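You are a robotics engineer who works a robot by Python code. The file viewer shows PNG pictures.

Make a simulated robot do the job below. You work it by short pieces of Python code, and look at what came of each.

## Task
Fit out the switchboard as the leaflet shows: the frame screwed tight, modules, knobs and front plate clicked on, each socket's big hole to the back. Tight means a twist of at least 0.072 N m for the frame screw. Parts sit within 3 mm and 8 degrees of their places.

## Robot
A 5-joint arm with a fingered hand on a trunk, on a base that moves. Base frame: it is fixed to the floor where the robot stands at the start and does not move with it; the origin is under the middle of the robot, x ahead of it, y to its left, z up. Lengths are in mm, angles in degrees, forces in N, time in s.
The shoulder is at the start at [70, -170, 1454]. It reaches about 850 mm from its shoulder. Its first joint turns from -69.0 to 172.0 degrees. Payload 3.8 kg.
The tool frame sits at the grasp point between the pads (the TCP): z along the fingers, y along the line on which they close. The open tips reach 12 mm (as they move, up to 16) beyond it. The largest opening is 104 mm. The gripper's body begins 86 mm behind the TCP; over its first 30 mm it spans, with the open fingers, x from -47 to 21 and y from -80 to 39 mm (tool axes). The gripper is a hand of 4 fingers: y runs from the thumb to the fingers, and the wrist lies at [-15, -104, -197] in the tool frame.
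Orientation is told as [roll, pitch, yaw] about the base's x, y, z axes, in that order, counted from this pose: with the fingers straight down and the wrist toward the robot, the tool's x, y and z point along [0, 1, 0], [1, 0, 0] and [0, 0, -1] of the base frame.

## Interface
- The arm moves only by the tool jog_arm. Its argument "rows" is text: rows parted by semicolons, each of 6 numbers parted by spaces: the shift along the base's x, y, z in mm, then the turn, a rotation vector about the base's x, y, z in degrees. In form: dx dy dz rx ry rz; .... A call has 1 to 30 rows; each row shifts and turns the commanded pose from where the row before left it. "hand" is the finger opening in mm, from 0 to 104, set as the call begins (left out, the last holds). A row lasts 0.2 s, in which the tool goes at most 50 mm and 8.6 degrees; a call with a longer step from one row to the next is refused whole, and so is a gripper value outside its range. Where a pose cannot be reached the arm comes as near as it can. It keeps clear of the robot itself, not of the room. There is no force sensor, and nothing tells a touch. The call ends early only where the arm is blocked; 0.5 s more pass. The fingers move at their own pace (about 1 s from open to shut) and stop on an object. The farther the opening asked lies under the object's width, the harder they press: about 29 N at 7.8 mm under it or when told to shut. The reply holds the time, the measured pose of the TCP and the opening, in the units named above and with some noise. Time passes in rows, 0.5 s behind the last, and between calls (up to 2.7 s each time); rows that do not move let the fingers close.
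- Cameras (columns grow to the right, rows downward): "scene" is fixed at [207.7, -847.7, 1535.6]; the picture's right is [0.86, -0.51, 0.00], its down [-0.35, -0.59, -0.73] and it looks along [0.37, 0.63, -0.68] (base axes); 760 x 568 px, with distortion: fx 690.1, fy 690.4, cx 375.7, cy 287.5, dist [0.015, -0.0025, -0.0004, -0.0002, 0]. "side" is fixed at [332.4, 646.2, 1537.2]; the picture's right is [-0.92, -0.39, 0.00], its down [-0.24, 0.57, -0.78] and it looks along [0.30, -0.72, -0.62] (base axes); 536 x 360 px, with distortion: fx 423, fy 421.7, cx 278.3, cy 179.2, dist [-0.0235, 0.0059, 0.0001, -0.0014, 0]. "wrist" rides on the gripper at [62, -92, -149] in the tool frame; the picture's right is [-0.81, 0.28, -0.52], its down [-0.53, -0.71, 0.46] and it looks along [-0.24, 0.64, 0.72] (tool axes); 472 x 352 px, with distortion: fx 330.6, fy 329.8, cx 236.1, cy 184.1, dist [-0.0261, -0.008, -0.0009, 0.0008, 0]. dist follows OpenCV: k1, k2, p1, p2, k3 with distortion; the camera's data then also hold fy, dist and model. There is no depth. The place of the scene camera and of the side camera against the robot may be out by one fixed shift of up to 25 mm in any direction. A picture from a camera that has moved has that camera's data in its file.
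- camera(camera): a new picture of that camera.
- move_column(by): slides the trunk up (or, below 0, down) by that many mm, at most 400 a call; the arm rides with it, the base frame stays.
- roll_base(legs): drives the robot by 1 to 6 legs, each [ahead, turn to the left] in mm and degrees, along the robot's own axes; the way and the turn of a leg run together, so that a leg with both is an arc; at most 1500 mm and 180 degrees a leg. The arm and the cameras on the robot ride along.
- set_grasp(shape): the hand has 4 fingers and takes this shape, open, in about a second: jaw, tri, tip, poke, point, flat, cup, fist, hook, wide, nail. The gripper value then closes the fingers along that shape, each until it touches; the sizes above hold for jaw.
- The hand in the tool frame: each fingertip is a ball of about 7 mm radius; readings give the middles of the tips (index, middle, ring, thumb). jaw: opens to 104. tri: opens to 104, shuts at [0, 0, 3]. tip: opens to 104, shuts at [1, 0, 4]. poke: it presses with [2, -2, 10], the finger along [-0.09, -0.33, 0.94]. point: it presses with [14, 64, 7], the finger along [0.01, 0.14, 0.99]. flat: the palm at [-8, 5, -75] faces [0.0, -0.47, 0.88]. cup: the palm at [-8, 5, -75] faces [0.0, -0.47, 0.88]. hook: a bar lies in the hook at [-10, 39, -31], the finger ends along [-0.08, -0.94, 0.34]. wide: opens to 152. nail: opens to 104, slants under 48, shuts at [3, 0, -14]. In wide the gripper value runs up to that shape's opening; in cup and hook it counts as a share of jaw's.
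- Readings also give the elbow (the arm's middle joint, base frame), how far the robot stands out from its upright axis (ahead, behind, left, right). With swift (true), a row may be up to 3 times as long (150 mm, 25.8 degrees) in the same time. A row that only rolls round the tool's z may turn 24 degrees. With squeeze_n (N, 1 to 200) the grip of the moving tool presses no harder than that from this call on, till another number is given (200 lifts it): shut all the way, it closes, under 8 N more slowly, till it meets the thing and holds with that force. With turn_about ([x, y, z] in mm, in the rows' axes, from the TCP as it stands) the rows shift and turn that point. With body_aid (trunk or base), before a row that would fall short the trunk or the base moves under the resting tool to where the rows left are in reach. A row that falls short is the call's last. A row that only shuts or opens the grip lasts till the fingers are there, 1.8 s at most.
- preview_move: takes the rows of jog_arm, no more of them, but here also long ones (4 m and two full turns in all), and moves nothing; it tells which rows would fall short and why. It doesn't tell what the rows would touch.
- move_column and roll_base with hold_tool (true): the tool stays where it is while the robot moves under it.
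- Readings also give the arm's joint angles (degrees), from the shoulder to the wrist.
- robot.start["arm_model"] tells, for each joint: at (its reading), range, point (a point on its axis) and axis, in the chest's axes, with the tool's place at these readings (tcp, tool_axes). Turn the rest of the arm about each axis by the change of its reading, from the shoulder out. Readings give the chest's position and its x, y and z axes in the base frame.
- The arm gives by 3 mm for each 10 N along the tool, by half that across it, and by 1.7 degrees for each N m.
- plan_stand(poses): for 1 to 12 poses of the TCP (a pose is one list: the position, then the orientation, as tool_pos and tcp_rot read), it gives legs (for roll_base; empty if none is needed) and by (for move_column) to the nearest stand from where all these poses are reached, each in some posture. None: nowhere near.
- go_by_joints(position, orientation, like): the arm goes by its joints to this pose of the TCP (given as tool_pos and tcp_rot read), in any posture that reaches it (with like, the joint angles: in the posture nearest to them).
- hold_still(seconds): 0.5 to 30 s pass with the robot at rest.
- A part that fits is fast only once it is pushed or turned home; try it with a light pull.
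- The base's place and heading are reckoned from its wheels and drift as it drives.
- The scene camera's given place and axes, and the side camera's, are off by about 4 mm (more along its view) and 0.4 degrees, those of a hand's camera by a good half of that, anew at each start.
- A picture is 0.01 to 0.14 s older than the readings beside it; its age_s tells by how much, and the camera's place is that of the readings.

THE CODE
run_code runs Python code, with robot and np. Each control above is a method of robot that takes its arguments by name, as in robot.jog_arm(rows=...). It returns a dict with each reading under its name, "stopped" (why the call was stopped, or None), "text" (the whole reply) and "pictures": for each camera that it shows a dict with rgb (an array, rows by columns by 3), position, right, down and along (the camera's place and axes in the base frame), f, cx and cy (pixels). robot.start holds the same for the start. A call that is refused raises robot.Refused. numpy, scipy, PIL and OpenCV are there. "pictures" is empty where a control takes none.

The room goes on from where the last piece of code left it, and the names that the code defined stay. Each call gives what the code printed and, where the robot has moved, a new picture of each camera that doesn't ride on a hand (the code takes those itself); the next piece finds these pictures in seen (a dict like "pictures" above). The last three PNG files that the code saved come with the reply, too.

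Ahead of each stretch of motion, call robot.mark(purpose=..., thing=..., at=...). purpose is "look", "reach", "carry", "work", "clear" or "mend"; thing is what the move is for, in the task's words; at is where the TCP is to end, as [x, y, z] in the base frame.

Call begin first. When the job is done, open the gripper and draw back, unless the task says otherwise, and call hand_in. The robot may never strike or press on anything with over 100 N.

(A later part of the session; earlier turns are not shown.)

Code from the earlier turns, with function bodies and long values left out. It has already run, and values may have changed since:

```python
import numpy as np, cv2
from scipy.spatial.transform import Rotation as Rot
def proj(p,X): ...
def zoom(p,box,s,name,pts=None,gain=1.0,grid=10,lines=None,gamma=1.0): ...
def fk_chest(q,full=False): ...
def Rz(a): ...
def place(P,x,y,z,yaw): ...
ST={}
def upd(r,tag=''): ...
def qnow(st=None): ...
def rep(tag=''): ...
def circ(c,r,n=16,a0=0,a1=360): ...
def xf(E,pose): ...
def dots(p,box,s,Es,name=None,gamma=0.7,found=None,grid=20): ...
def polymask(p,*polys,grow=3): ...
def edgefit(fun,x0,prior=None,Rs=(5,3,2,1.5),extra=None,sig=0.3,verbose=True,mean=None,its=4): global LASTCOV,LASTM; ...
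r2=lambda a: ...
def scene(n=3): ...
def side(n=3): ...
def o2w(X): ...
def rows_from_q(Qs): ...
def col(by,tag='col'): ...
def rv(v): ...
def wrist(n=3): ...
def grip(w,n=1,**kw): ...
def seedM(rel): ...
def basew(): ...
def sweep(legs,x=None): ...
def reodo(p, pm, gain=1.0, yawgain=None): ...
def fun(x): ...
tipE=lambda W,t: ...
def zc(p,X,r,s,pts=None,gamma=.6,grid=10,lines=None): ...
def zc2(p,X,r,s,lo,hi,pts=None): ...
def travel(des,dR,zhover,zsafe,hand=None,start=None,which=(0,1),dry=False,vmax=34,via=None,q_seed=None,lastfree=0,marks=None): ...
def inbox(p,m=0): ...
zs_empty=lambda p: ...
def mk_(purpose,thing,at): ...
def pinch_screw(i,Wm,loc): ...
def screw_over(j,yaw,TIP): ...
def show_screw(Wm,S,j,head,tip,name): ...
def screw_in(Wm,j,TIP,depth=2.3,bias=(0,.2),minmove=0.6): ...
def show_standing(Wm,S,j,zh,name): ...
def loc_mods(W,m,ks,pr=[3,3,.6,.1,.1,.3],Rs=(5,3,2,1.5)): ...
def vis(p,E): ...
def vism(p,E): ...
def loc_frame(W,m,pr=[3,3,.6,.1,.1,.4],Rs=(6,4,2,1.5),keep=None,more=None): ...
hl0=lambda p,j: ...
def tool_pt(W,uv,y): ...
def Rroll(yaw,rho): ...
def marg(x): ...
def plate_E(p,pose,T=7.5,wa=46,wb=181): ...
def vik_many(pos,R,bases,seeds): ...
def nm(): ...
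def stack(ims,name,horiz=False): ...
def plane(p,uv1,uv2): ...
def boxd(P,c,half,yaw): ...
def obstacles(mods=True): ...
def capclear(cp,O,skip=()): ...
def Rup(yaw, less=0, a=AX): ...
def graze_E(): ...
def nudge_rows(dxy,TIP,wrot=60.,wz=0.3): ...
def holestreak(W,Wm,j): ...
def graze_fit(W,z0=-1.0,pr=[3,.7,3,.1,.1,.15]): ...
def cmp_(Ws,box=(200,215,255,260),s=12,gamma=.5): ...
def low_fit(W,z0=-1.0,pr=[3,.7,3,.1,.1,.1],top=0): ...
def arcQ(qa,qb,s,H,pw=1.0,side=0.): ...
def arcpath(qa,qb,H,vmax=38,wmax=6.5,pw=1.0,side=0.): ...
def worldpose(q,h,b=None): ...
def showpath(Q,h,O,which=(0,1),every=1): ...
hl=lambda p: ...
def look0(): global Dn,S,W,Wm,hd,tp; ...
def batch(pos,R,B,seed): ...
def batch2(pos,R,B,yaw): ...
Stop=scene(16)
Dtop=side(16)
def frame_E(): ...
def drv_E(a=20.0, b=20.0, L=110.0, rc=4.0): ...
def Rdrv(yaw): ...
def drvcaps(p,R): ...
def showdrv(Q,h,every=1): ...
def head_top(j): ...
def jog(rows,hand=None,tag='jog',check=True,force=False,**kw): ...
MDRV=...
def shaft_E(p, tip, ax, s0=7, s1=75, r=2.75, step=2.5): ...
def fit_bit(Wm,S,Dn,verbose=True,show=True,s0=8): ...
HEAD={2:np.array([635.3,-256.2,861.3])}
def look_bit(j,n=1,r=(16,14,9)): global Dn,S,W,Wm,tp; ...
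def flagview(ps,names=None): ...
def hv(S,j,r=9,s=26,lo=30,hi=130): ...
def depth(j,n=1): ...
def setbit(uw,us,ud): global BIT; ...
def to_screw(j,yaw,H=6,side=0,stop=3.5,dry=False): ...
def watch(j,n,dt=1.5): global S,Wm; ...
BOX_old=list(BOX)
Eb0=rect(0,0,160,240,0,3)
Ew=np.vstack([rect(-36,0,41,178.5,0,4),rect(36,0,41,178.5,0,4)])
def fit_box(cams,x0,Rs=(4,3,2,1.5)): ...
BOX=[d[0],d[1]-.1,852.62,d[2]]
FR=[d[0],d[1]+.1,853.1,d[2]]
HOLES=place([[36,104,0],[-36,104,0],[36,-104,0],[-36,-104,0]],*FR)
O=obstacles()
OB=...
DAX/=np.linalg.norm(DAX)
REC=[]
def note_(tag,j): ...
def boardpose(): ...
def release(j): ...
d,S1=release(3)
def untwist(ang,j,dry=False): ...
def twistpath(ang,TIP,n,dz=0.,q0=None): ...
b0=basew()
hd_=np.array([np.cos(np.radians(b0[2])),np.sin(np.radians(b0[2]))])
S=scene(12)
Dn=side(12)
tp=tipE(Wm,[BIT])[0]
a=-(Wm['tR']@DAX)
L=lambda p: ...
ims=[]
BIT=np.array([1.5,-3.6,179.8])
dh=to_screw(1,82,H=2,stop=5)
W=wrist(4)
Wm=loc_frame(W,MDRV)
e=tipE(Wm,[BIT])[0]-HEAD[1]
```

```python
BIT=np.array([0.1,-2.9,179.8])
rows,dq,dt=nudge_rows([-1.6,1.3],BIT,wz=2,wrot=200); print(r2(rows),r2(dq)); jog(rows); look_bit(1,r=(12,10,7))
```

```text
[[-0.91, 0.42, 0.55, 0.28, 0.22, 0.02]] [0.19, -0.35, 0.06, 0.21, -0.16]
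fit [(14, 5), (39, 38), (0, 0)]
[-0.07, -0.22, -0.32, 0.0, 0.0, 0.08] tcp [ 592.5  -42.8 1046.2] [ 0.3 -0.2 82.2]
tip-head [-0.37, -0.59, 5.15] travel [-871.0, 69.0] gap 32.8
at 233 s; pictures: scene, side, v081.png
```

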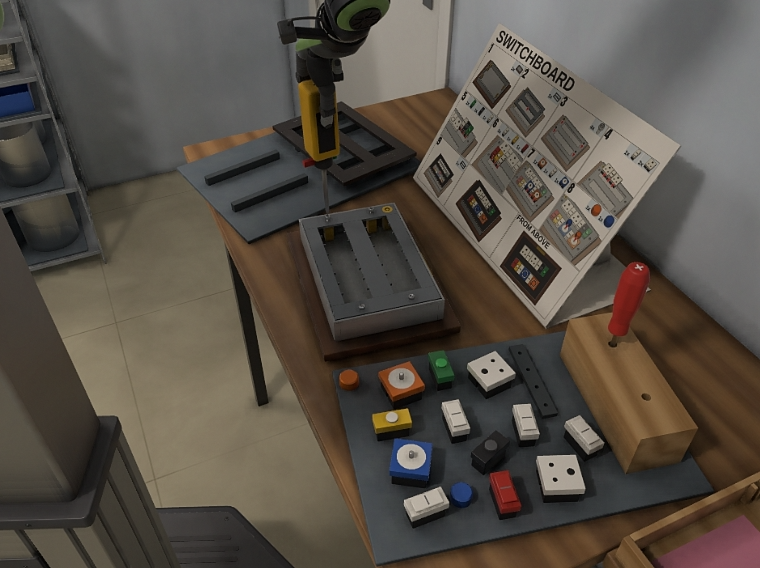

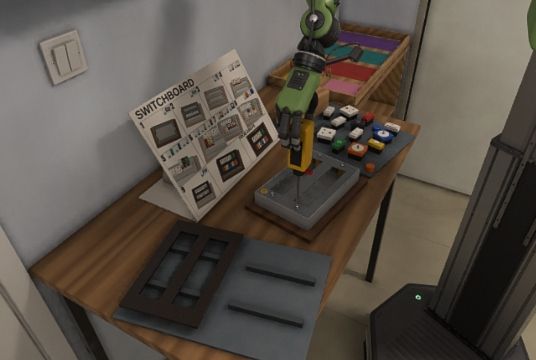

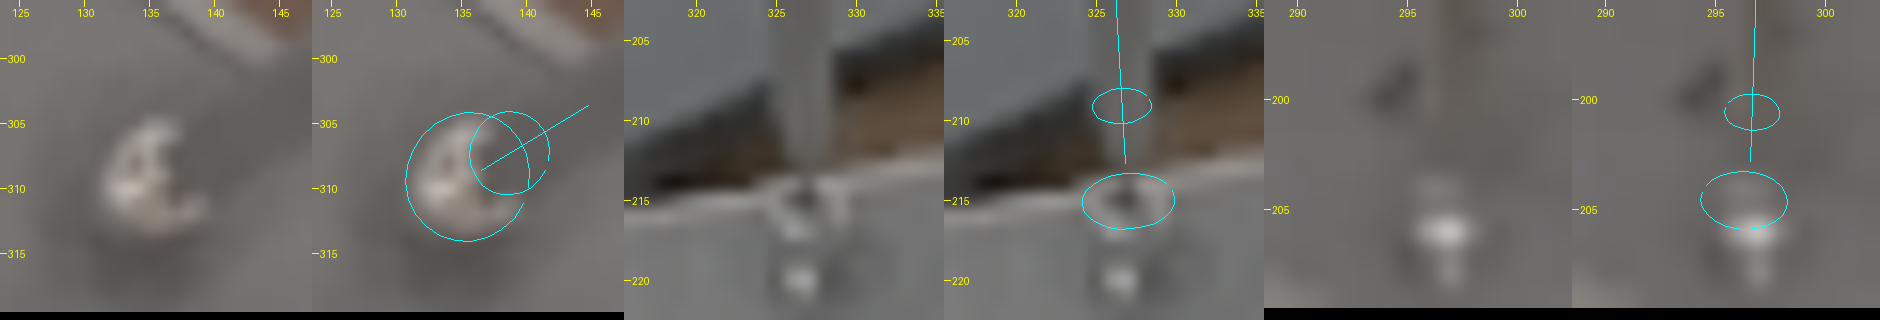

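```python
def flagv(W):
    g=np.asarray(W['rgb'])[235:310,120:150]; m=(g[...,0]>1.9*g[...,1])&(g[...,0]>1.9*g[...,2])&(g[...,0]>45); v,u=np.nonzero(m); return v.mean()+235
print([(t,round(flagv(w),1)) for t,w in REC]); KFL=(flagv(REC[-2][1])-flagv(REC[-1][1]))/18.; print(KFL)
def drive(j,gap,seat=6.75,extra=2.0,tmax=14):
    f0=flagv(W); y0=ST['tcp_rot'][2]; z0=ST['tool_pos'][2]
    robot.mark(**mk_('work','frame screw',Wm['tp']-[0,0,gap+seat]))
    def st(tag):
        e=note_(tag,j); tw=(flagv(REC[-1][1])-f0)/KFL; dy=ST['tcp_rot'][2]-y0; print('    twist %.1f dyaw %.2f'%(tw,dy)); return e,tw,dy
    first=gap+2.8+2.4; col(-first); e,tw,dy=st('in')
    if e[2]>-1.6: print('not engaged'); col(first-gap+3); return False
    col(-(gap+seat+extra-first)); e,tw,dy=st('follow'); t0=ST['clock']; last=e[2]; still=0; pushes=0
    while ST['clock']-t0<tmax:
        if e[2]<-seat+0.9 and (tw>4 or dy>0.45): break
        upd(robot.hold_still(seconds=0.5)); e,tw,dy=st('wait')
        still=still+1 if abs(e[2]-last)<0.2 else 0; last=e[2]
        if still>=3 and not (tw>4 or dy>0.45):
            if pushes>=2: break
            col(-0.8); pushes+=1; still=0; e,tw,dy=st('push')
    robot.mark(**mk_('clear','frame screw',Wm['tp']+[0,0,12]))
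    col(2.6+0.8*pushes); e,tw,dy=st('unload')
    if tw>3.5:
        Q=twistpath(min(tw+dy-1,22),BIT,int(np.ceil(tw/3.6)),dz=1.0); jog(rows_from_q(Q)); e,tw,dy=st('untwist')
    col(3.5); e,tw,dy=st('out'); boardpose(); return True
drive(1,5.15)
S=scene(6)
stack([zoom(w,(115,235,215,325),3,None,gamma=.6,grid=20) for _,w in REC[-5:]]+[hv(S,1,s=16)],nm(),True)
```

```text
[('start', np.float64(268.2)), ('press', np.float64(268.9)), ('stall', np.float64(268.7)), ('unload', np.float64(267.3)), ('out', np.float64(266.7)), ('press', np.float64(281.9)), ('stall', np.float64(282.7)), ('unload', np.float64(280.7)), ('eased', np.float64(280.4)), ('out', np.float64(280.2)), ('untwist', np.float64(268.4))]
0.6536697247706419
in 233.9 tip-head [-1.28, 3.75, -8.69] z 1038.9 rot [0.0, -0.4, 82.5] gap 33.2 thumb [ -0.5 -28.1   3.1] idx/mid y 22.0 23.7 trunk 79.0
    twist 2.8 dyaw 0.10
follow 234.9 tip-head [-2.43, 3.06, -5.92] z 1038.6 rot [0.0, -0.4, 82.6] gap 34.0 thumb [ -0.8 -28.7   3.6] idx/mid y 22.0 23.7 trunk 83.0
    twist 3.9 dyaw 0.20
wait 235.7 tip-head [-1.52, 3.97, -12.07] z 1036.0 rot [0.0, -0.4, 82.6] gap 34.0 thumb [ -0.8 -28.7   3.6] idx/mid y 22.0 23.7 trunk 83.0
    twist 3.2 dyaw 0.20
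wait 236.6 tip-head [-1.37, 3.31, -12.01] z 1035.5 rot [0.1, -0.4, 82.5] gap 34.0 thumb [ -0.8 -28.7   3.6] idx/mid y 22.0 23.7 trunk 83.0
    twist 3.0 dyaw 0.10
wait 237.4 tip-head [-1.28, 3.36, -12.93] z 1035.1 rot [0.1, -0.4, 82.5] gap 34.0 thumb [ -0.8 -28.7   3.6] idx/mid y 22.0 23.7 trunk 83.0
    twist 2.7 dyaw 0.10
wait 238.2 tip-head [-1.28, 2.81, -11.98] z 1035.5 rot [0.1, -0.4, 82.5] gap 34.1 thumb [ -0.8 -28.7   3.6] idx/mid y 22.0 23.7 trunk 83.0
    twist 2.7 dyaw 0.10
wait 239.1 tip-head [-0.95, 3.14, -13.76] z 1035.3 rot [0.1, -0.4, 82.5] gap 34.1 thumb [ -0.8 -28.7   3.6] idx/mid y 22.0 23.7 trunk 83.0
    twist 2.5 dyaw 0.10
wait 239.9 tip-head [-1.17, 2.98, -13.28] z 1035.2 rot [0.1, -0.4, 82.5] gap 34.1 thumb [ -0.8 -28.7   3.6] idx/mid y 22.0 23.7 trunk 83.0
    twist 2.5 dyaw 0.10
wait 240.8 tip-head [-1.24, 2.42, -12.63] z 1035.0 rot [0.1, -0.4, 82.5] gap 33.3 thumb [  0.8 -29.2   2.9] idx/mid y 22.0 23.5 trunk 83.0
    twist 1.2 dyaw 0.10
wait 241.6 tip-head [-1.19, 2.76, -13.94] z 1034.7 rot [0.2, -0.3, 82.6] gap 33.3 thumb [  0.4 -29.    3.1] idx/mid y 22.0 24.2 trunk 83.0
    twist 3.0 dyaw 0.20
wait 242.6 tip-head [-1.19, 2.87, -13.33] z 1034.7 rot [0.2, -0.5, 82.8] gap 33.1 thumb [ -3.2 -29.8   3.3] idx/mid y 20.3 24.4 trunk 83.0
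    twist 8.2 dyaw 0.40
unload 243.5 tip-head [-0.6, 3.26, -13.68] z 1035.0 rot [0.2, -0.5, 82.7] gap 33.0 thumb [ -1.3 -28.8   3.5] idx/mid y 21.8 23.6 trunk 80.0
    twist 5.5 dyaw 0.30
([0.56, -0.46, 0.0], 0.0) [-50.4 110.2 120.4 -14.3  89.6]
untwist 244.2 tip-head [0.21, 0.33, -9.4] z 1034.3 rot [-0.3, 0.3, 87.1] gap 32.9 thumb [  1.2 -28.5   3. ] idx/mid y 21.8 22.9 trunk 80.0
    twist -0.2 dyaw 4.70
out 244.8 tip-head [-0.48, -1.07, -6.84] z 1035.0 rot [-0.1, 0.3, 87.3] gap 31.2 thumb [  0.7 -28.4   3.8] idx/mid y 21.8 22.9 trunk 77.0
    twist -0.5 dyaw 4.90
  board [-0.14, -0.35, -0.05, -0.22, 0.17, -0.07]
at 245 s; pictures: scene, side, v082.png
```

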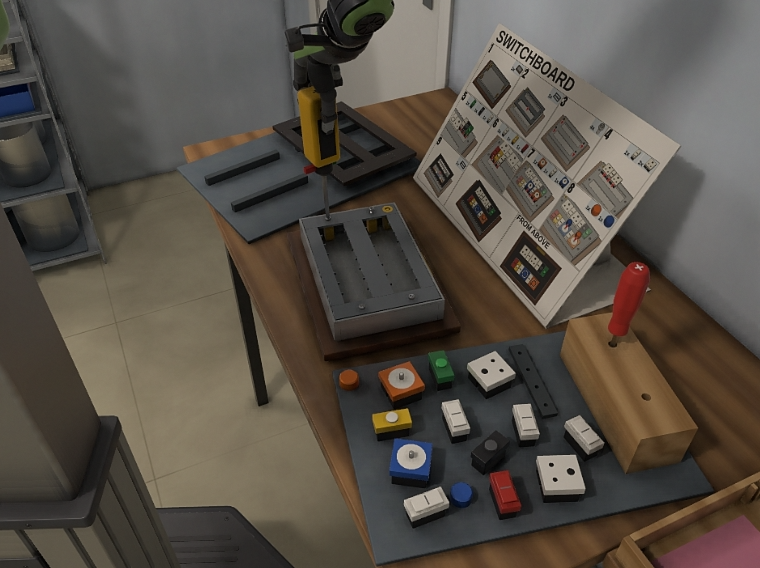

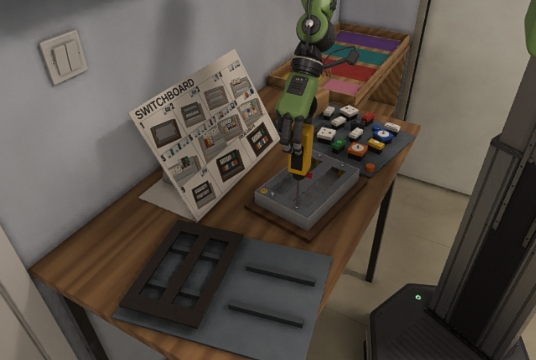

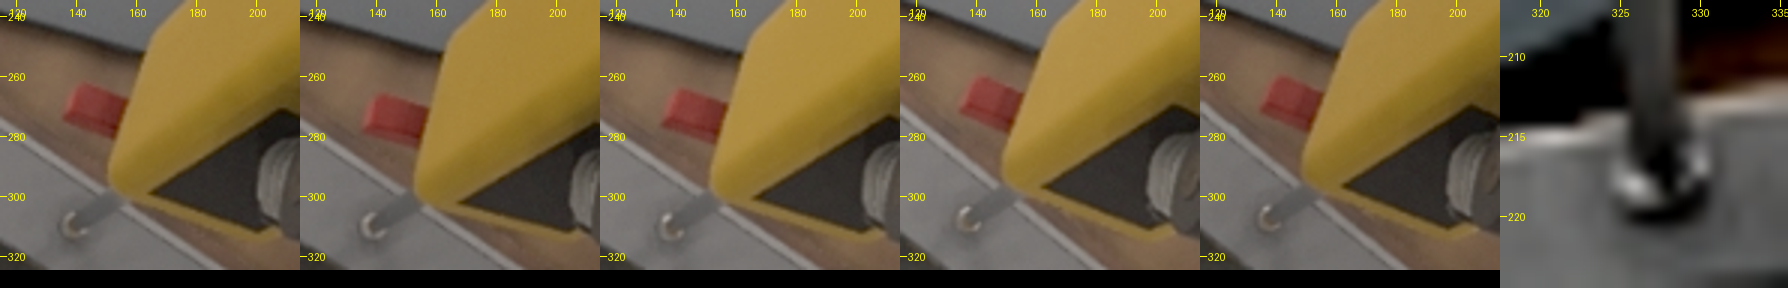

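```python
Q=twistpath(-3.5,BIT,4); jog(rows_from_q(Q)); note_('back',1); boardpose()
S=scene(6); stack([zoom(w,(115,235,215,325),4,None,gamma=.6,grid=20) for _,w in REC[-2:]]+[hv(S,1,s=20)],nm(),True)
```

```text
([-0.21, 0.13, -0.0], 0.0) [-50.6 108.8 121.5 -17.6  91.2]
back 245.8 tip-head [-2.47, 0.29, -7.58] z 1038.1 rot [0.3, 0.2, 83.7] gap 30.7 thumb [  0.  -29.    2.8] idx/mid y 21.8 22.9 trunk 77.0
  board [0.35, -0.12, 0.17, -0.34, 0.37, -0.1]
at 246 s; pictures: scene, side, v083.png
```

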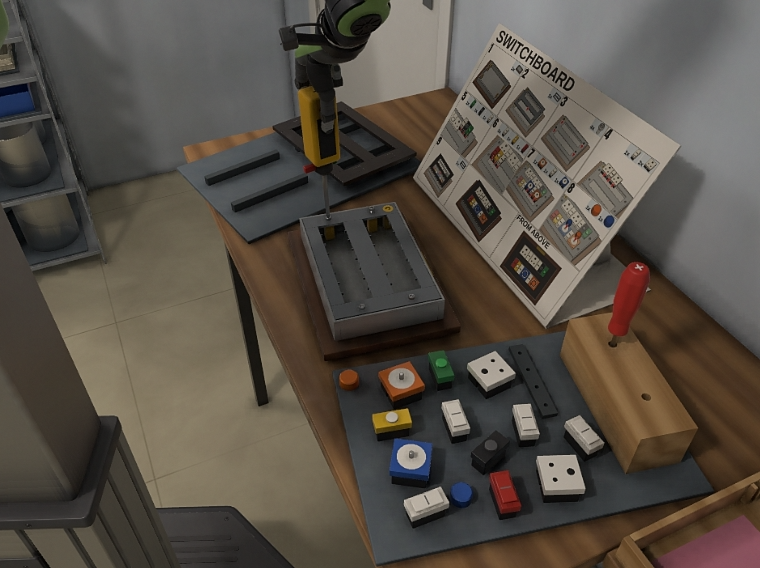

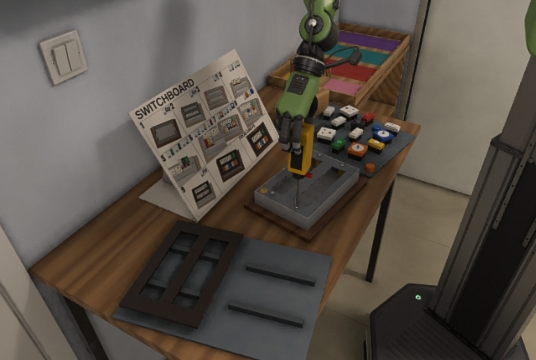

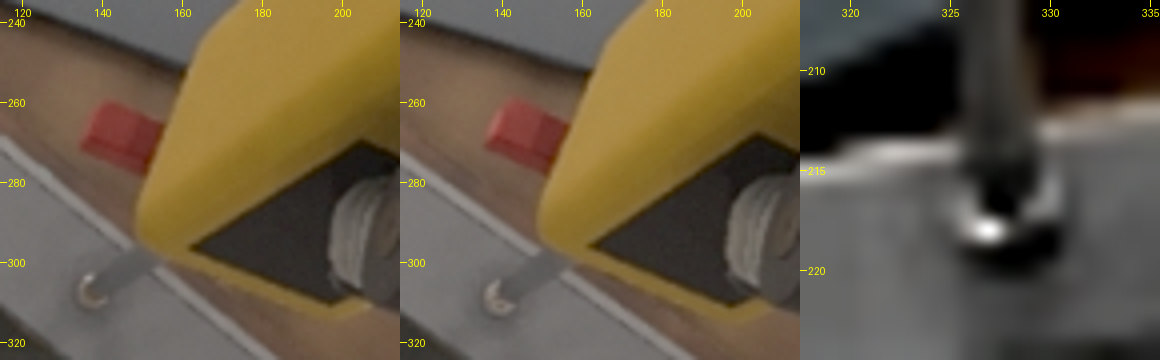

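```python
print([(t,round(float(flagv(w)),1)) for t,w in REC[-8:]])
S=scene(20); Dn=side(20); W=wrist(8)
def board6(S,Dn):
    c=proj(S,o2w(ST['tool_pos'])+np.array([[0,0,80],[0,0,-190.]])); m=polymask(S,[c[0]+[-40,-40],c[0]+[60,-40],(c[0]+c[1])/2+[30,30],c[1]+[8,3],c[1]+[-8,3],(c[0]+c[1])/2+[-30,30]])
    c=proj(Dn,o2w(ST['tool_pos'])+np.array([[0,0,80],[0,0,-190.]])); md=polymask(Dn,[c[0]+[-25,-20],c[0]+[25,-20],(c[0]+c[1])/2+[18,22],c[1]+[4,2],c[1]+[-4,2],(c[0]+c[1])/2+[-18,22]])
    x0=[BOX[0],BOX[1],BOX[2],BOX[3],0,0]
    d=edgefit(lambda d:[(p,xf(e,d+[0,dy,dz,0,0,0]),q,mm) for p,mm in ((S,m),(Dn,md)) for e,q,dy,dz in ((Eb0,1,0,0),(Ew,-1,.2,.48))],np.array(x0,float),[5,5,3,3,2,2],Rs=(3,2,1.5),verbose=False); print('board6',r2(d-x0),r2(np.sqrt(np.diag(LASTCOV)))); return d
d=board6(S,Dn)
stack([zc2(S,HOLES[1]+[0,0,10],14,22,20,130),zc2(Dn,HOLES[1]+[0,0,10],10,30,30,120),zc(W,HOLES[1]+[0,0,6],14,22,None,gamma=.6,grid=5)],nm(),True)
stack([zoom(Dn,(240,190,320,245),12,None,gamma=.6),zoom(S,(280,205,340,275),9,None,gamma=.6)],nm(),True)
```

```text
[('wait', 270.4), ('wait', 269.5), ('wait', 270.7), ('wait', 274.1), ('unload', 272.4), ('untwist', 268.6), ('out', 268.4), ('back', 267.9)]
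board6 [0.38, 0.03, -0.03, -0.38, 0.32, -0.3] [0.06, 0.09, 0.09, 0.03, 0.03, 0.06]
at 246 s; pictures: v084.png, v085.png
```

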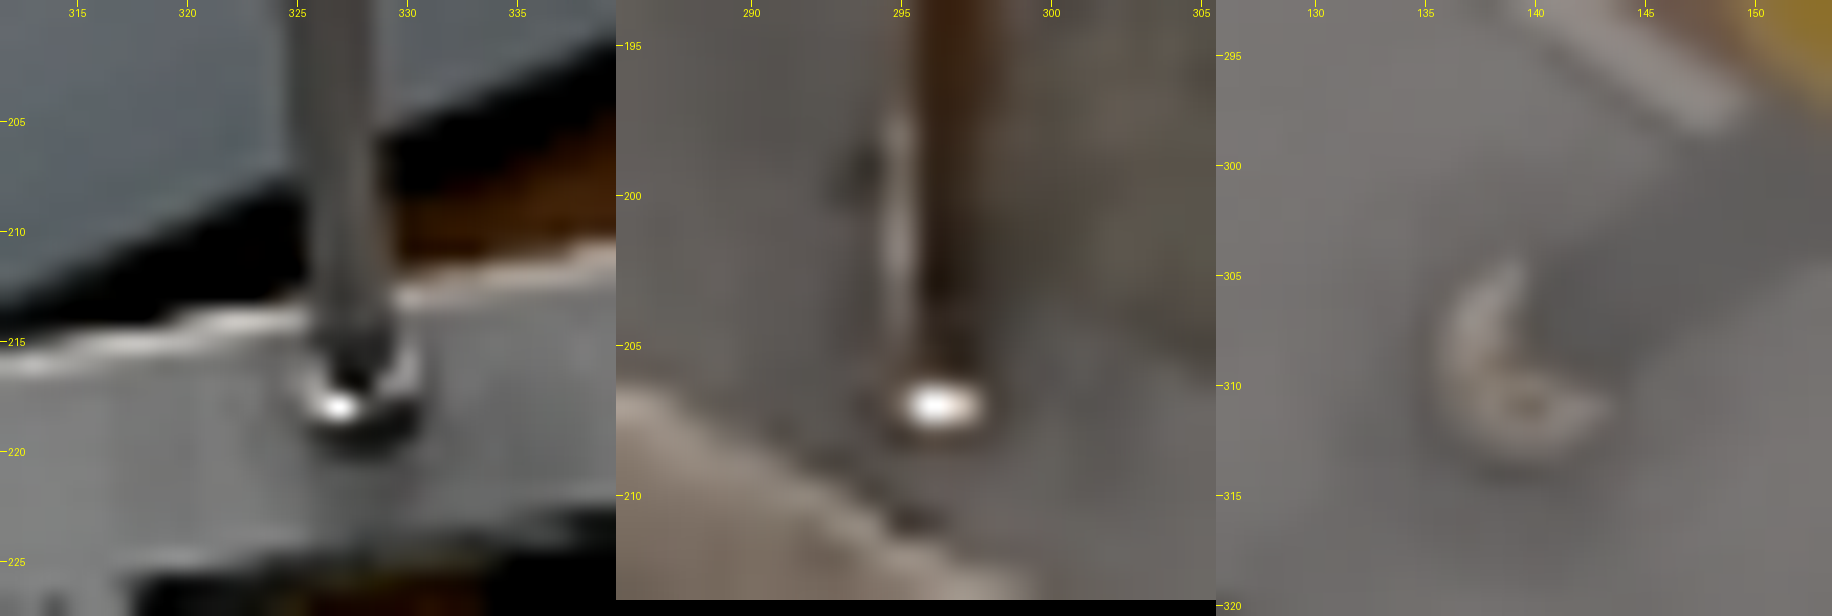

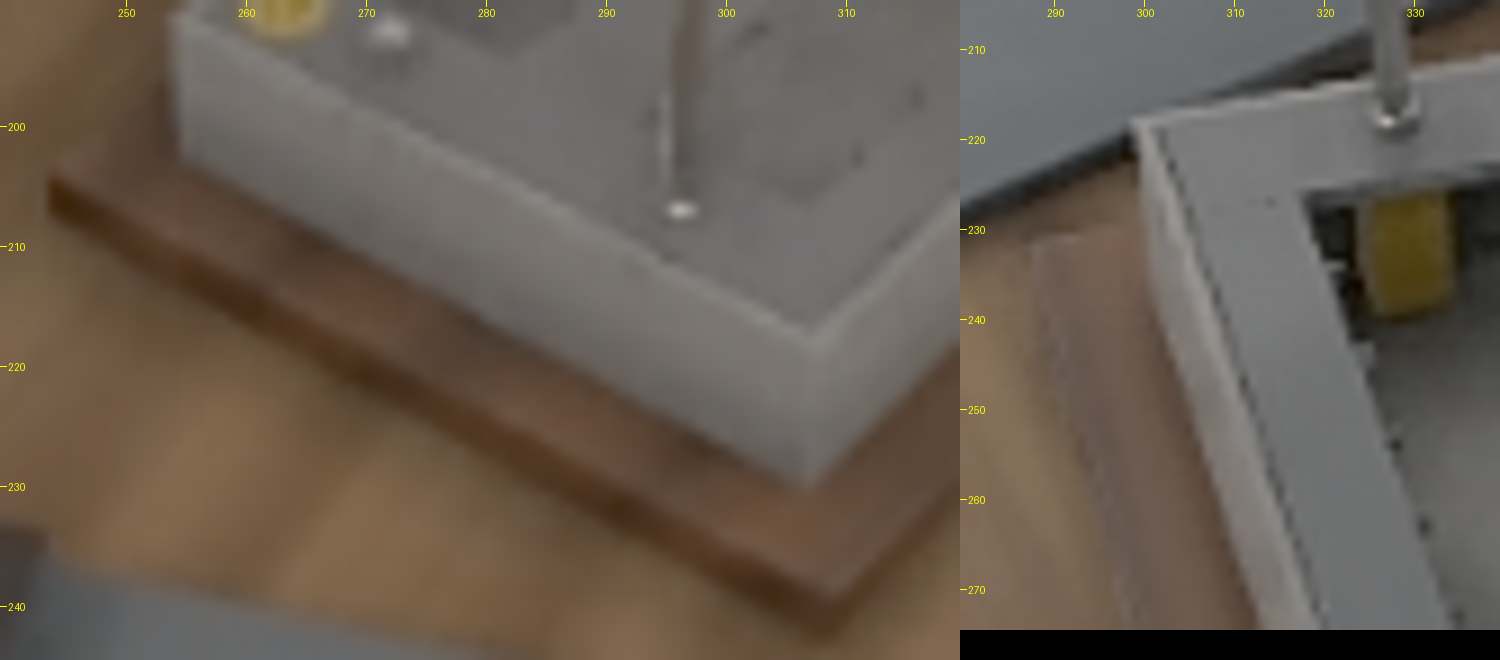

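```python
x0=[BOX_old[0],BOX_old[1],BOX_old[2],BOX_old[3],0,0]
d=edgefit(lambda d:[(p,xf(e,d+[0,dy,dz,0,0,0]),q,None) for p in (Stop,Dtop) for e,q,dy,dz in ((Eb0,1,0,0),(Ew,-1,.2,.48))],np.array(x0,float),[5,5,3,3,2,2],Rs=(3,2,1.5),verbose=False); print('baseline',r2(d-x0))
# scene pictures at two times, difference near the left edge of the box
a=np.asarray(S1['rgb']).mean(2); b=np.asarray(S['rgb']).mean(2)
for u in (303,310,316,340,350,360): print(u,np.round(a[208:221,u] if u<330 else a[203:216,u]).astype(int),np.round(b[208:221,u] if u<330 else b[203:216,u]).astype(int))
print(ST['tool_pos'],W['tp'])
```

```text
baseline [0.13, 0.37, -0.37, -0.02, 0.01, -0.13]
303 [ 82  81  82  82  81  80  81  82  79  52 127 111  93] [65 65 65 65 63 63 63 63 55 85 87 73 76]
310 [ 79  80  79  80  82  81  60  29  33 121  95  93  94] [63 63 62 61 62 61 40 36 89 82 74 76 76]
316 [ 80  80  80  70  42  29  25  38 118  98  91  92  94] [61 61 62 51 28 21 22 92 83 72 75 75 74]
340 [82 82 83 83 79 81 81 81 83 89 84 84 85] [10 14 25 29 34 36 37 37 86 77 70 71 72]
350 [65 66 64 65 64 65 64 65 64 64 64 64 63] [43 48 56 59 57 54 88 81 69 71 71 71 71]
360 [64 63 64 65 65 63 64 66 65 65 62 63 62] [43 45 46 46 66 87 70 70 71 71 71 71 71]
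[586.3, -38.1, 1038.1] [ 590.   -42.6 1038.7]
at 246 s; pictures: none, as the robot has not moved
```

```python
def leanpath(rotw,TIP,n,dz=0.,q0=None,wyaw=1.):
    q=qnow() if q0 is None else np.array(q0,float); p0,R0=fk_chest(q); t0=p0+R0@TIP; Q=[q.copy()]; rot=Rz(-basew()[2])@np.array(rotw,float)
    for i in range(1,n+1):
        Rt=rv(rot*i/n)@R0; tt=t0+[0,0,dz*i/n]
        for it in range(30):
            p,R,pts,axs=fk_chest(q,True); t=p+R@TIP
            Jv=np.array([np.cross(axs[k],t-pts[k]) for k in range(5)]).T*np.pi/180; Jw=np.array(axs).T
            er=np.degrees(Rot.from_matrix(Rt@R.T).as_rotvec()); w=np.array([1,1,wyaw])
            dq=np.linalg.lstsq(np.vstack([20*Jv,w[:,None]*Jw,.02*np.eye(5)]),np.r_[20*(tt-t),w*er,np.zeros(5)],rcond=None)[0]; q=q+dq*min(1,4/np.abs(dq).max())
        Q.append(q.copy())
    got=Rz(basew()[2])@np.degrees(Rot.from_matrix(fk_chest(q)[1]@R0.T).as_rotvec()); print('asked',r2(rotw),'got',r2(got),'dq',r2(Q[-1]-Q[0])); return np.array(Q)
for a in range(0,360,45): leanpath([5*np.cos(np.radians(a)),5*np.sin(np.radians(a)),0],BIT,4,wyaw=3)
```

```text
asked [5.0, 0.0, 0.0] got [1.54, -2.43, 0.02] dq [0.92, -4.29, 3.22, -4.69, -5.33]
asked [3.54, 3.54, 0.0] got [-1.03, 3.1, -0.06] dq [-0.62, 2.52, -4.21, 6.4, 4.11]
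asked [0.0, 5.0, 0.0] got [-0.86, 5.22, -0.01] dq [-0.61, 2.19, -7.03, 10.97, 5.01]
asked [-3.54, 3.54, 0.0] got [-1.05, 3.57, 0.03] dq [-0.65, 2.57, -4.87, 7.49, 4.35]
asked [-5.0, 0.0, 0.0] got [-0.67, 1.49, 0.06] dq [-0.39, 1.68, -2.06, 3.12, 2.33]
asked [-3.54, -3.54, 0.0] got [0.56, -0.97, 0.02] dq [0.33, -1.5, 1.31, -1.91, -1.94]
asked [-0.0, -5.0, 0.0] got [2.24, -3.39, -0.03] dq [1.34, -6.42, 4.44, -6.47, -7.81]
asked [3.54, -3.54, 0.0] got [2.74, -4.11, 0.02] dq [1.66, -8.06, 5.28, -7.67, -9.78]
at 246 s; pictures: none, as the robot has not moved
```

```python
Q=leanpath([0,5,0],BIT,5,dz=1.0,wyaw=3); jog(rows_from_q(Q)); note_('lean',1)
S=scene(8); Dn=side(8); W=wrist(4); d=board6(S,Dn)
stack([zc2(S,HOLES[1]+[0,0,10],14,22,20,130),zc2(Dn,HOLES[1]+[0,0,10],10,30,30,120),zoom(W,(115,235,215,325),6,None,gamma=.6,grid=20)],nm(),True)
```

```text
asked [0.0, 5.0, 0.0] got [-1.3, 5.38, -0.02] dq [-0.78, 3.14, -7.28, 11.29, 5.95]
lean 247.2 tip-head [-2.02, -0.28, -1.17] z 1038.9 rot [5.2, 1.9, 83.6] gap 31.6 thumb [  0.  -29.    2.8] idx/mid y 21.8 22.5 trunk 77.0
board6 [0.14, -0.17, -0.24, -0.37, 0.03, -0.2] [0.05, 0.08, 0.08, 0.03, 0.03, 0.05]
at 247 s; pictures: scene, side, v086.png
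```

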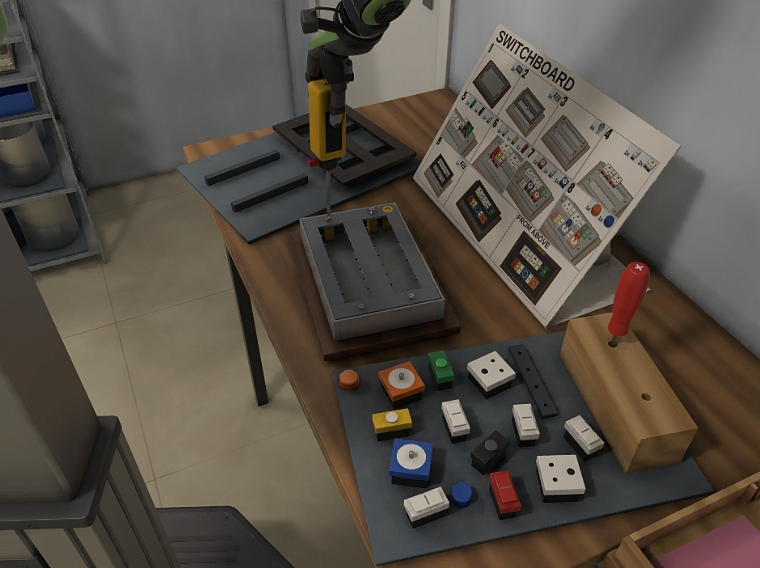

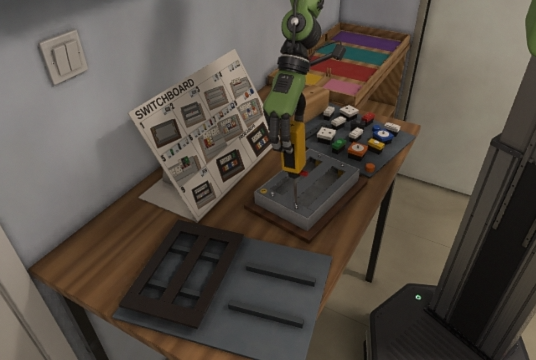

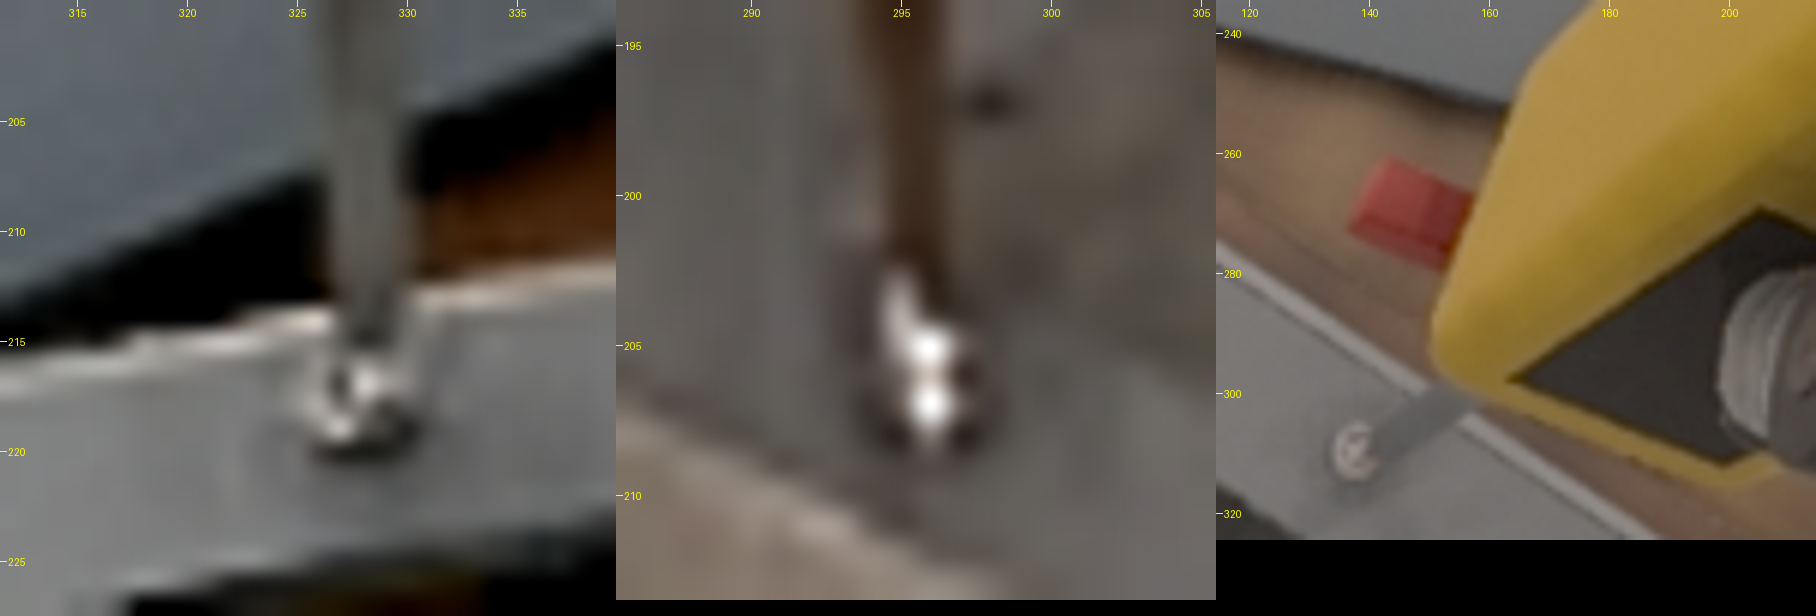

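```python
robot.mark(**mk_('reach','frame screw',HOLES[0]+[0,0,8.3]-Rdrv(84)@BIT))
col(30); rep('up')
W=wrist(6); S=scene(12); Dn=side(12)
def drvmask(p,w=(30,8)):
    c=proj(p,o2w(ST['tool_pos'])+np.array([[0,0,80],[0,0,-90.]])); t=proj(p,tipE(W,[BIT]))[0]
    return polymask(p,[c[0]+[-w[0]-10,-40],c[0]+[w[0]+30,-40],c[1]+[w[0],10],c[1]+[w[1],12],t+[w[1],3],t+[-w[1],3],c[1]+[-w[1],12],c[1]+[-w[0],10]])
def refit_box(cams):
    global BOX,FR,HOLES,O,OB
    d=fit_box(cams,[BOX[0],BOX[1]+.1,BOX[3]],Rs=(3,2,1.5)); BOX=[d[0],d[1]-.1,852.62,d[2]]; FR=[d[0],d[1]+.1,853.1,d[2]]; HOLES=place([[36,104,0],[-36,104,0],[36,-104,0],[-36,-104,0]],*FR); O=obstacles()
refit_box([(S,drvmask(S)),(Dn,drvmask(Dn,(18,4)))])
OB=O+[('block',np.array([753,-526,842.]),np.array([88,40,35.5]),72.)]+[('screw%d'%j,HOLES[j]+[0,0,4.3 if j<1 else 2.2],np.array([5,5,4.3 if j<1 else 2.2]),0.) for j in range(4)]
HEAD[0]=HOLES[0]+[0,-.3,8.1]; Wm=loc_frame(W,MDRV)
dh=to_screw(0,84,H=5,stop=5); rep('over')
W=wrist(4); Wm=loc_frame(W,MDRV); e=tipE(Wm,[BIT])[0]-HEAD[0]; print(e,dh)
col(4.5-e[2]); rep('near'); look_bit(0,r=(12,10,7))
```

```text
up t 248.3 tcp [603.9, -30.6, 1068.5] [5.2, 1.8, 83.6] gap 31.4 q [-51.1 112.3 114.3  -6.4  97.6] h 1441.8 base [ 116.7 -233.8   61.4] model err [-1.5  1.4 -0.6] [0.0, 0.04, -0.1] 
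fit [(261, 254), (208, 176), (24, 16), (192, 98), (138, 112), (24, 24)]
[600.65, -154.09, -14.78] [0.03, 0.06, 0.03]
fit [(20, 13), (43, 43), (0, 0)]
[-0.51, -0.79, -0.22, -0.0, -0.0, -0.03] tcp [ 608.1  -37.5 1068.1] [ 5.2  1.9 83.3]
h 1440.8677409616168 [ -51.1  105.6  106.6   -2.5   87.5 1430.4] mg 14.872124694338659
3 (np.float64(9.98089743147018), 'bit', 'screw0') (np.float64(153.81154688392607), 'bit')
over t 249.3 tcp [659.3, -55.6, 1053.6] [-0.1, 0.0, 84.3] gap 31.5 q [-51.2 106.2 106.5  -2.5  87.9] h 1442.2 base [ 115.8 -233.9   61.4] model err [ 0.6 -1.4  0.1] [-0.03, 0.04, -0.08] 
fit [(61, 48), (64, 64), (20, 6)]
[-0.59, -0.44, 0.21, -0.0, -0.03, -0.03] tcp [ 661.8  -61.2 1053.1] [-0.1  0.  84. ]
[-0.3 -1.3 12.1] -5.480887108893285
near t 250.0 tcp [658.0, -54.8, 1044.2] [0.0, 0.0, 84.3] gap 31.4 q [-51.2 106.  106.6  -2.6  87.8] h 1434.1 base [ 117.  -232.3   61.4] model err [-1.2 -1.4 -0.5] [-0.02, 0.09, -0.01] 
fit [(61, 48), (63, 63), (19, 1)]
[-0.63, -0.46, 0.66, 0.0, -0.03, -0.07] tcp [ 661.3  -60.3 1044.4] [-0.1  0.  83.9]
tip-head [-0.85, -0.34, 3.43] travel [-886.0, 54.0] gap 31.4
at 250 s; pictures: scene, side, v087.png
```

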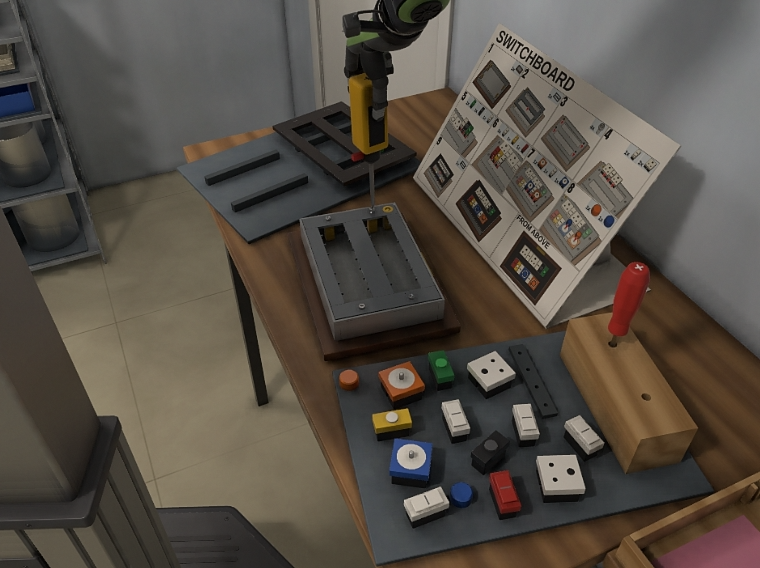

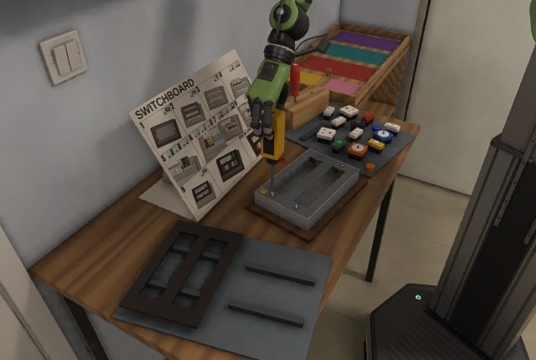

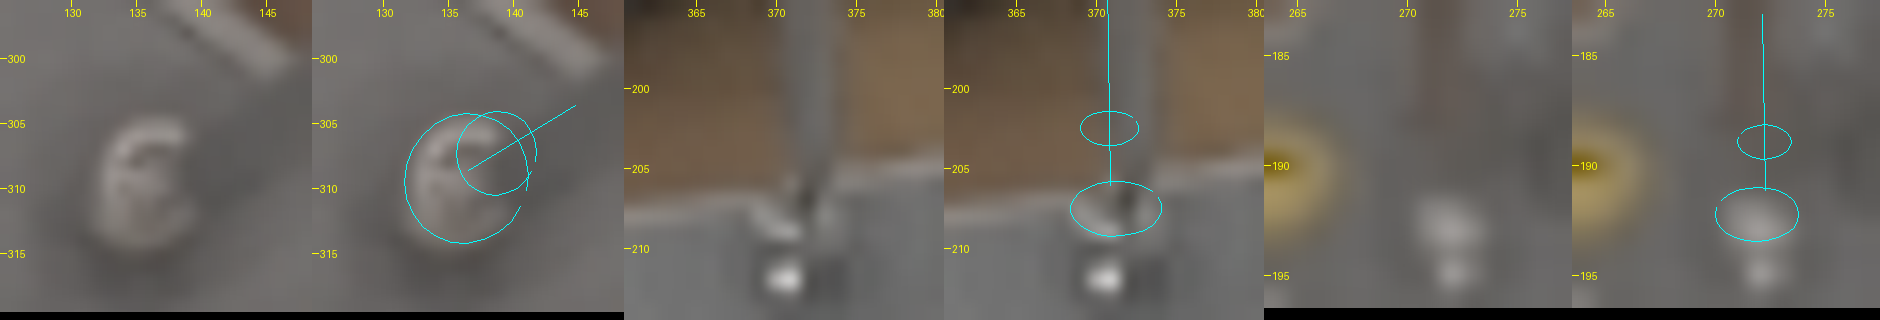

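```python
BIT=np.array([-2.1,-3.2,180.3])
rows,dq,dt=nudge_rows([-1.1,0.5],BIT,wz=2,wrot=200); print(r2(rows),r2(dq)); jog(rows); look_bit(0,r=(12,10,7))
```

```text
[[-1.04, 0.29, 0.13, 0.07, 0.02, 0.01]] [0.05, -0.06, 0.21, -0.16, -0.04]
fit [(63, 47), (63, 63), (19, 3)]
[-1.23, -1.31, -0.38, -0.01, -0.04, -0.09] tcp [ 660.2  -61.2 1045.5] [-0.2 -0.1 83.9]
tip-head [0.63, -1.43, 3.99] travel [-886.0, 54.0] gap 31.4
at 250 s; pictures: scene, side, v088.png
```

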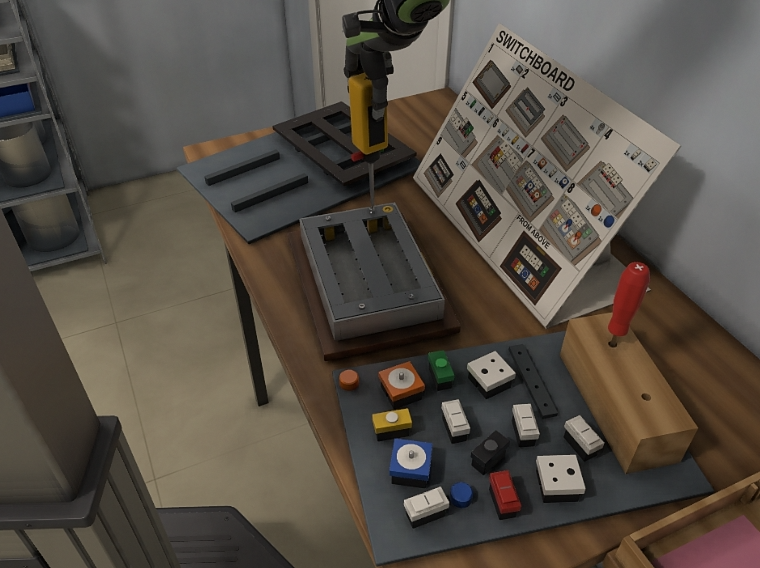

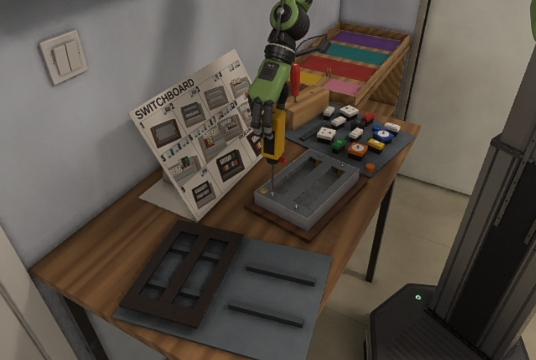

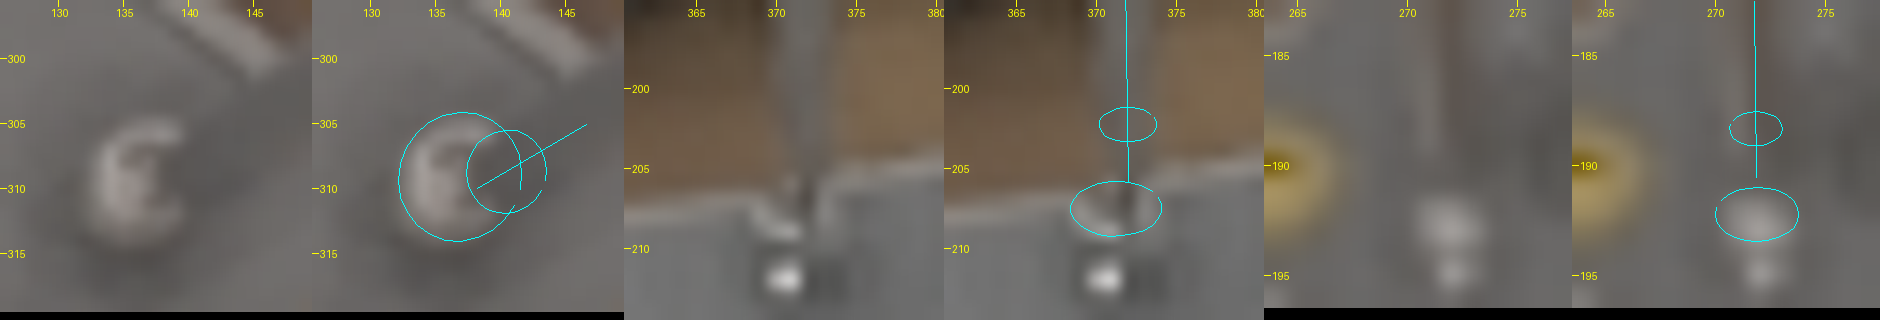

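```python
import inspect
print(ST.keys() if isinstance(ST,dict) else type(ST))
rep()
```

```text
dict_keys(['stopped', 'text', 'clock', 'tool_pos', 'tcp_rot', 'finger_gap', 'shape', 'fingertips', 'joint angles', 'elbow', "joints allow a turn about the tool's z of", 'trunk travel left (down, up)', 'robot x, y, heading', 'stands out', 'chest position', 'chest axes'])
 t 250.3 tcp [658.0, -54.2, 1046.3] [-0.2, -0.2, 84.4] gap 31.4 q [-51.2 106.  106.7  -2.6  87.7] h 1435.1 base [ 116.7 -233.7   61.4] model err [-0.2  0.3  0.3] [0.11, -0.13, -0.05]
at 250 s; pictures: none, as the robot has not moved
```

```python
def drive2(j,gap,seat=6.75,extra=2.0,tmax=13):
    W=wrist(3); f0=flagv(W); y0=84.35; z0=1045.6
    robot.mark(**mk_('work','frame screw',Wm['tp']-[0,0,gap+seat]))
    def st(tag):
        e=note_(tag,j); tw=(flagv(REC[-1][1])-f0)/KFL; dy=ST['tcp_rot'][2]-y0; dz=z0-ST['tool_pos'][2]-gap; print('    twist %.1f dyaw %.2f sunk %.1f'%(tw,dy,dz)); return dz,tw,dy
    first=gap+2.8+2.4; col(-first); dz,tw,dy=st('in')
    if dz<0.8: print('not engaged'); col(first-gap+3); return False
    col(-(gap+seat+extra-first)); dz,tw,dy=st('follow'); t0=ST['clock']; n=0; pushes=0
    while ST['clock']-t0<tmax:
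        if dz>4.8 and (tw>=8 or dy>0.45): break
        upd(robot.hold_still(seconds=0.5)); dz,tw,dy=st('wait'); n+=1
        if n in (6,10) and not (tw>=6 or dy>0.4):
            col(-0.8); pushes+=1; dz,tw,dy=st('push')
    robot.mark(**mk_('clear','frame screw',Wm['tp']+[0,0,12]))
    col(2.6+0.8*pushes); dz,tw,dy=st('unload')
    if tw>3.5:
        Q=twistpath(min(tw+dy-1,22),BIT,int(np.ceil(tw/3.6)),dz=1.0); jog(rows_from_q(Q)); dz,tw,dy=st('untwist')
    col(3.0); dz,tw,dy=st('out'); return True
ok=drive2(0,4.0)
S=scene(8); Dn=side(8); board6(S,Dn); rep()
```

```text
in 251.2 tip-head [-0.76, 0.86, -1.87] z 1039.8 rot [-0.3, -0.2, 84.4] gap 31.6 thumb [ -1.5 -28.6   2.1] idx/mid y 21.8 24.3 trunk 63.0
    twist 0.3 dyaw 0.05 sunk 1.8
follow 252.3 tip-head [-1.07, 2.98, -3.74] z 1037.9 rot [-0.4, -0.3, 84.4] gap 32.9 thumb [ -1.5 -28.6   2.1] idx/mid y 21.8 24.3 trunk 67.0
    twist 1.8 dyaw 0.05 sunk 3.7
wait 253.1 tip-head [-0.93, 2.3, -4.81] z 1036.3 rot [-0.3, -0.2, 84.4] gap 32.9 thumb [  0.3 -28.6   3. ] idx/mid y 21.9 24.3 trunk 67.0
    twist -0.2 dyaw 0.05 sunk 5.3
wait 254.0 tip-head [-0.88, 1.86, -5.57] z 1035.2 rot [-0.3, -0.3, 84.4] gap 32.9 thumb [  0.3 -28.6   3. ] idx/mid y 21.9 24.3 trunk 67.0
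    twist -0.6 dyaw 0.05 sunk 6.4
wait 254.8 tip-head [-1.04, 1.19, -6.5] z 1035.1 rot [-0.2, -0.2, 84.6] gap 32.6 thumb [ -1.5 -28.4   3.3] idx/mid y 21.9 24.3 trunk 67.0
    twist 2.9 dyaw 0.25 sunk 6.5
wait 255.6 tip-head [-0.8, 1.46, -6.73] z 1035.0 rot [-0.2, -0.3, 85.1] gap 31.7 thumb [ -7.1 -27.8   2.9] idx/mid y 20.8 25.5 trunk 67.0
    twist 14.5 dyaw 0.75 sunk 6.6
unload 256.6 tip-head [0.17, -0.95, -6.12] z 1036.2 rot [-0.1, -0.2, 85.0] gap 31.7 thumb [  4.4 -28.7   2.8] idx/mid y 22.6 22.8 trunk 64.0
    twist -5.5 dyaw 0.65 sunk 5.4
out 257.8 tip-head [0.6, -1.83, -5.17] z 1035.7 rot [-0.1, -0.3, 84.6] gap 31.4 thumb [  3.3 -28.6   3.5] idx/mid y 22.0 22.3 trunk 61.0
    twist -6.2 dyaw 0.25 sunk 5.9
board6 [0.23, 0.35, -0.4, -0.02, -0.0, -0.19] [0.05, 0.07, 0.07, 0.03, 0.03, 0.05]
 t 257.8 tcp [657.7, -55.7, 1035.7] [-0.1, -0.3, 84.6] gap 31.4 q [-51.2 105.5 106.7  -2.5  87.2] h 1427.0 base [ 116.7 -234.1   61.5] model err [ 0.5  0.9 -0.3] [0.12, -0.14, 0.08]
at 258 s; pictures: scene, side
```

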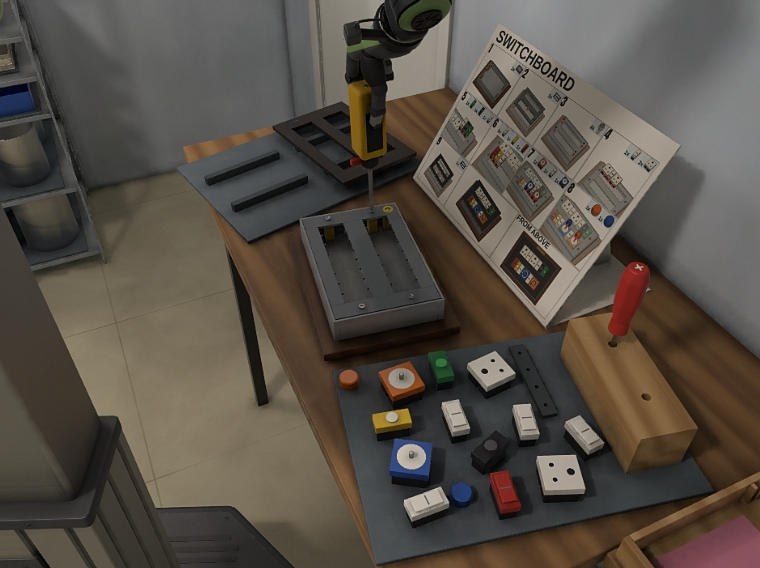

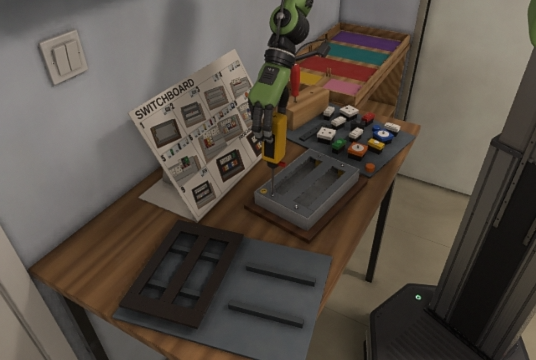

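```python
Q=leanpath([0,5,0],BIT,5,dz=2.0,wyaw=3); jog(rows_from_q(Q)); rep()
e=note_('lean',0)
S=scene(8); Dn=side(8); board6(S,Dn)
W=wrist(4); H=HEAD[0]
stack([zc(S,H+[0,0,6],16,10,None,gamma=.6,grid=5),zc(Dn,H+[0,0,6],10,16,None,gamma=.6,grid=5),zc(REC[-1][1],H+[0,0,6],16,10,None,gamma=.6,grid=5)],nm(),True)
```

```text
asked [0.0, 5.0, 0.0] got [1.54, 3.41, -0.0] dq [0.63, -1.75, -4.65, 7.68, 0.63]
 t 259.3 tcp [669.2, -58.9, 1040.0] [3.4, -1.3, 84.5] gap 31.4 q [-50.5 104.2 102.    5.1  88.3] h 1427.8 base [ 114.8 -234.    61.4] model err [ 1.4  0.6 -0.9] [0.01, -0.02, 0.14] 
lean 259.3 tip-head [0.43, -0.66, -0.99] z 1040.0 rot [3.4, -1.3, 84.5] gap 31.4 thumb [  1.9 -28.9   3.4] idx/mid y 22.0 22.3 trunk 61.0
board6 [0.22, 0.37, -0.37, -0.01, 0.02, -0.23] [0.05, 0.07, 0.07, 0.03, 0.03, 0.05]
at 259 s; pictures: scene, side, v089.png
```

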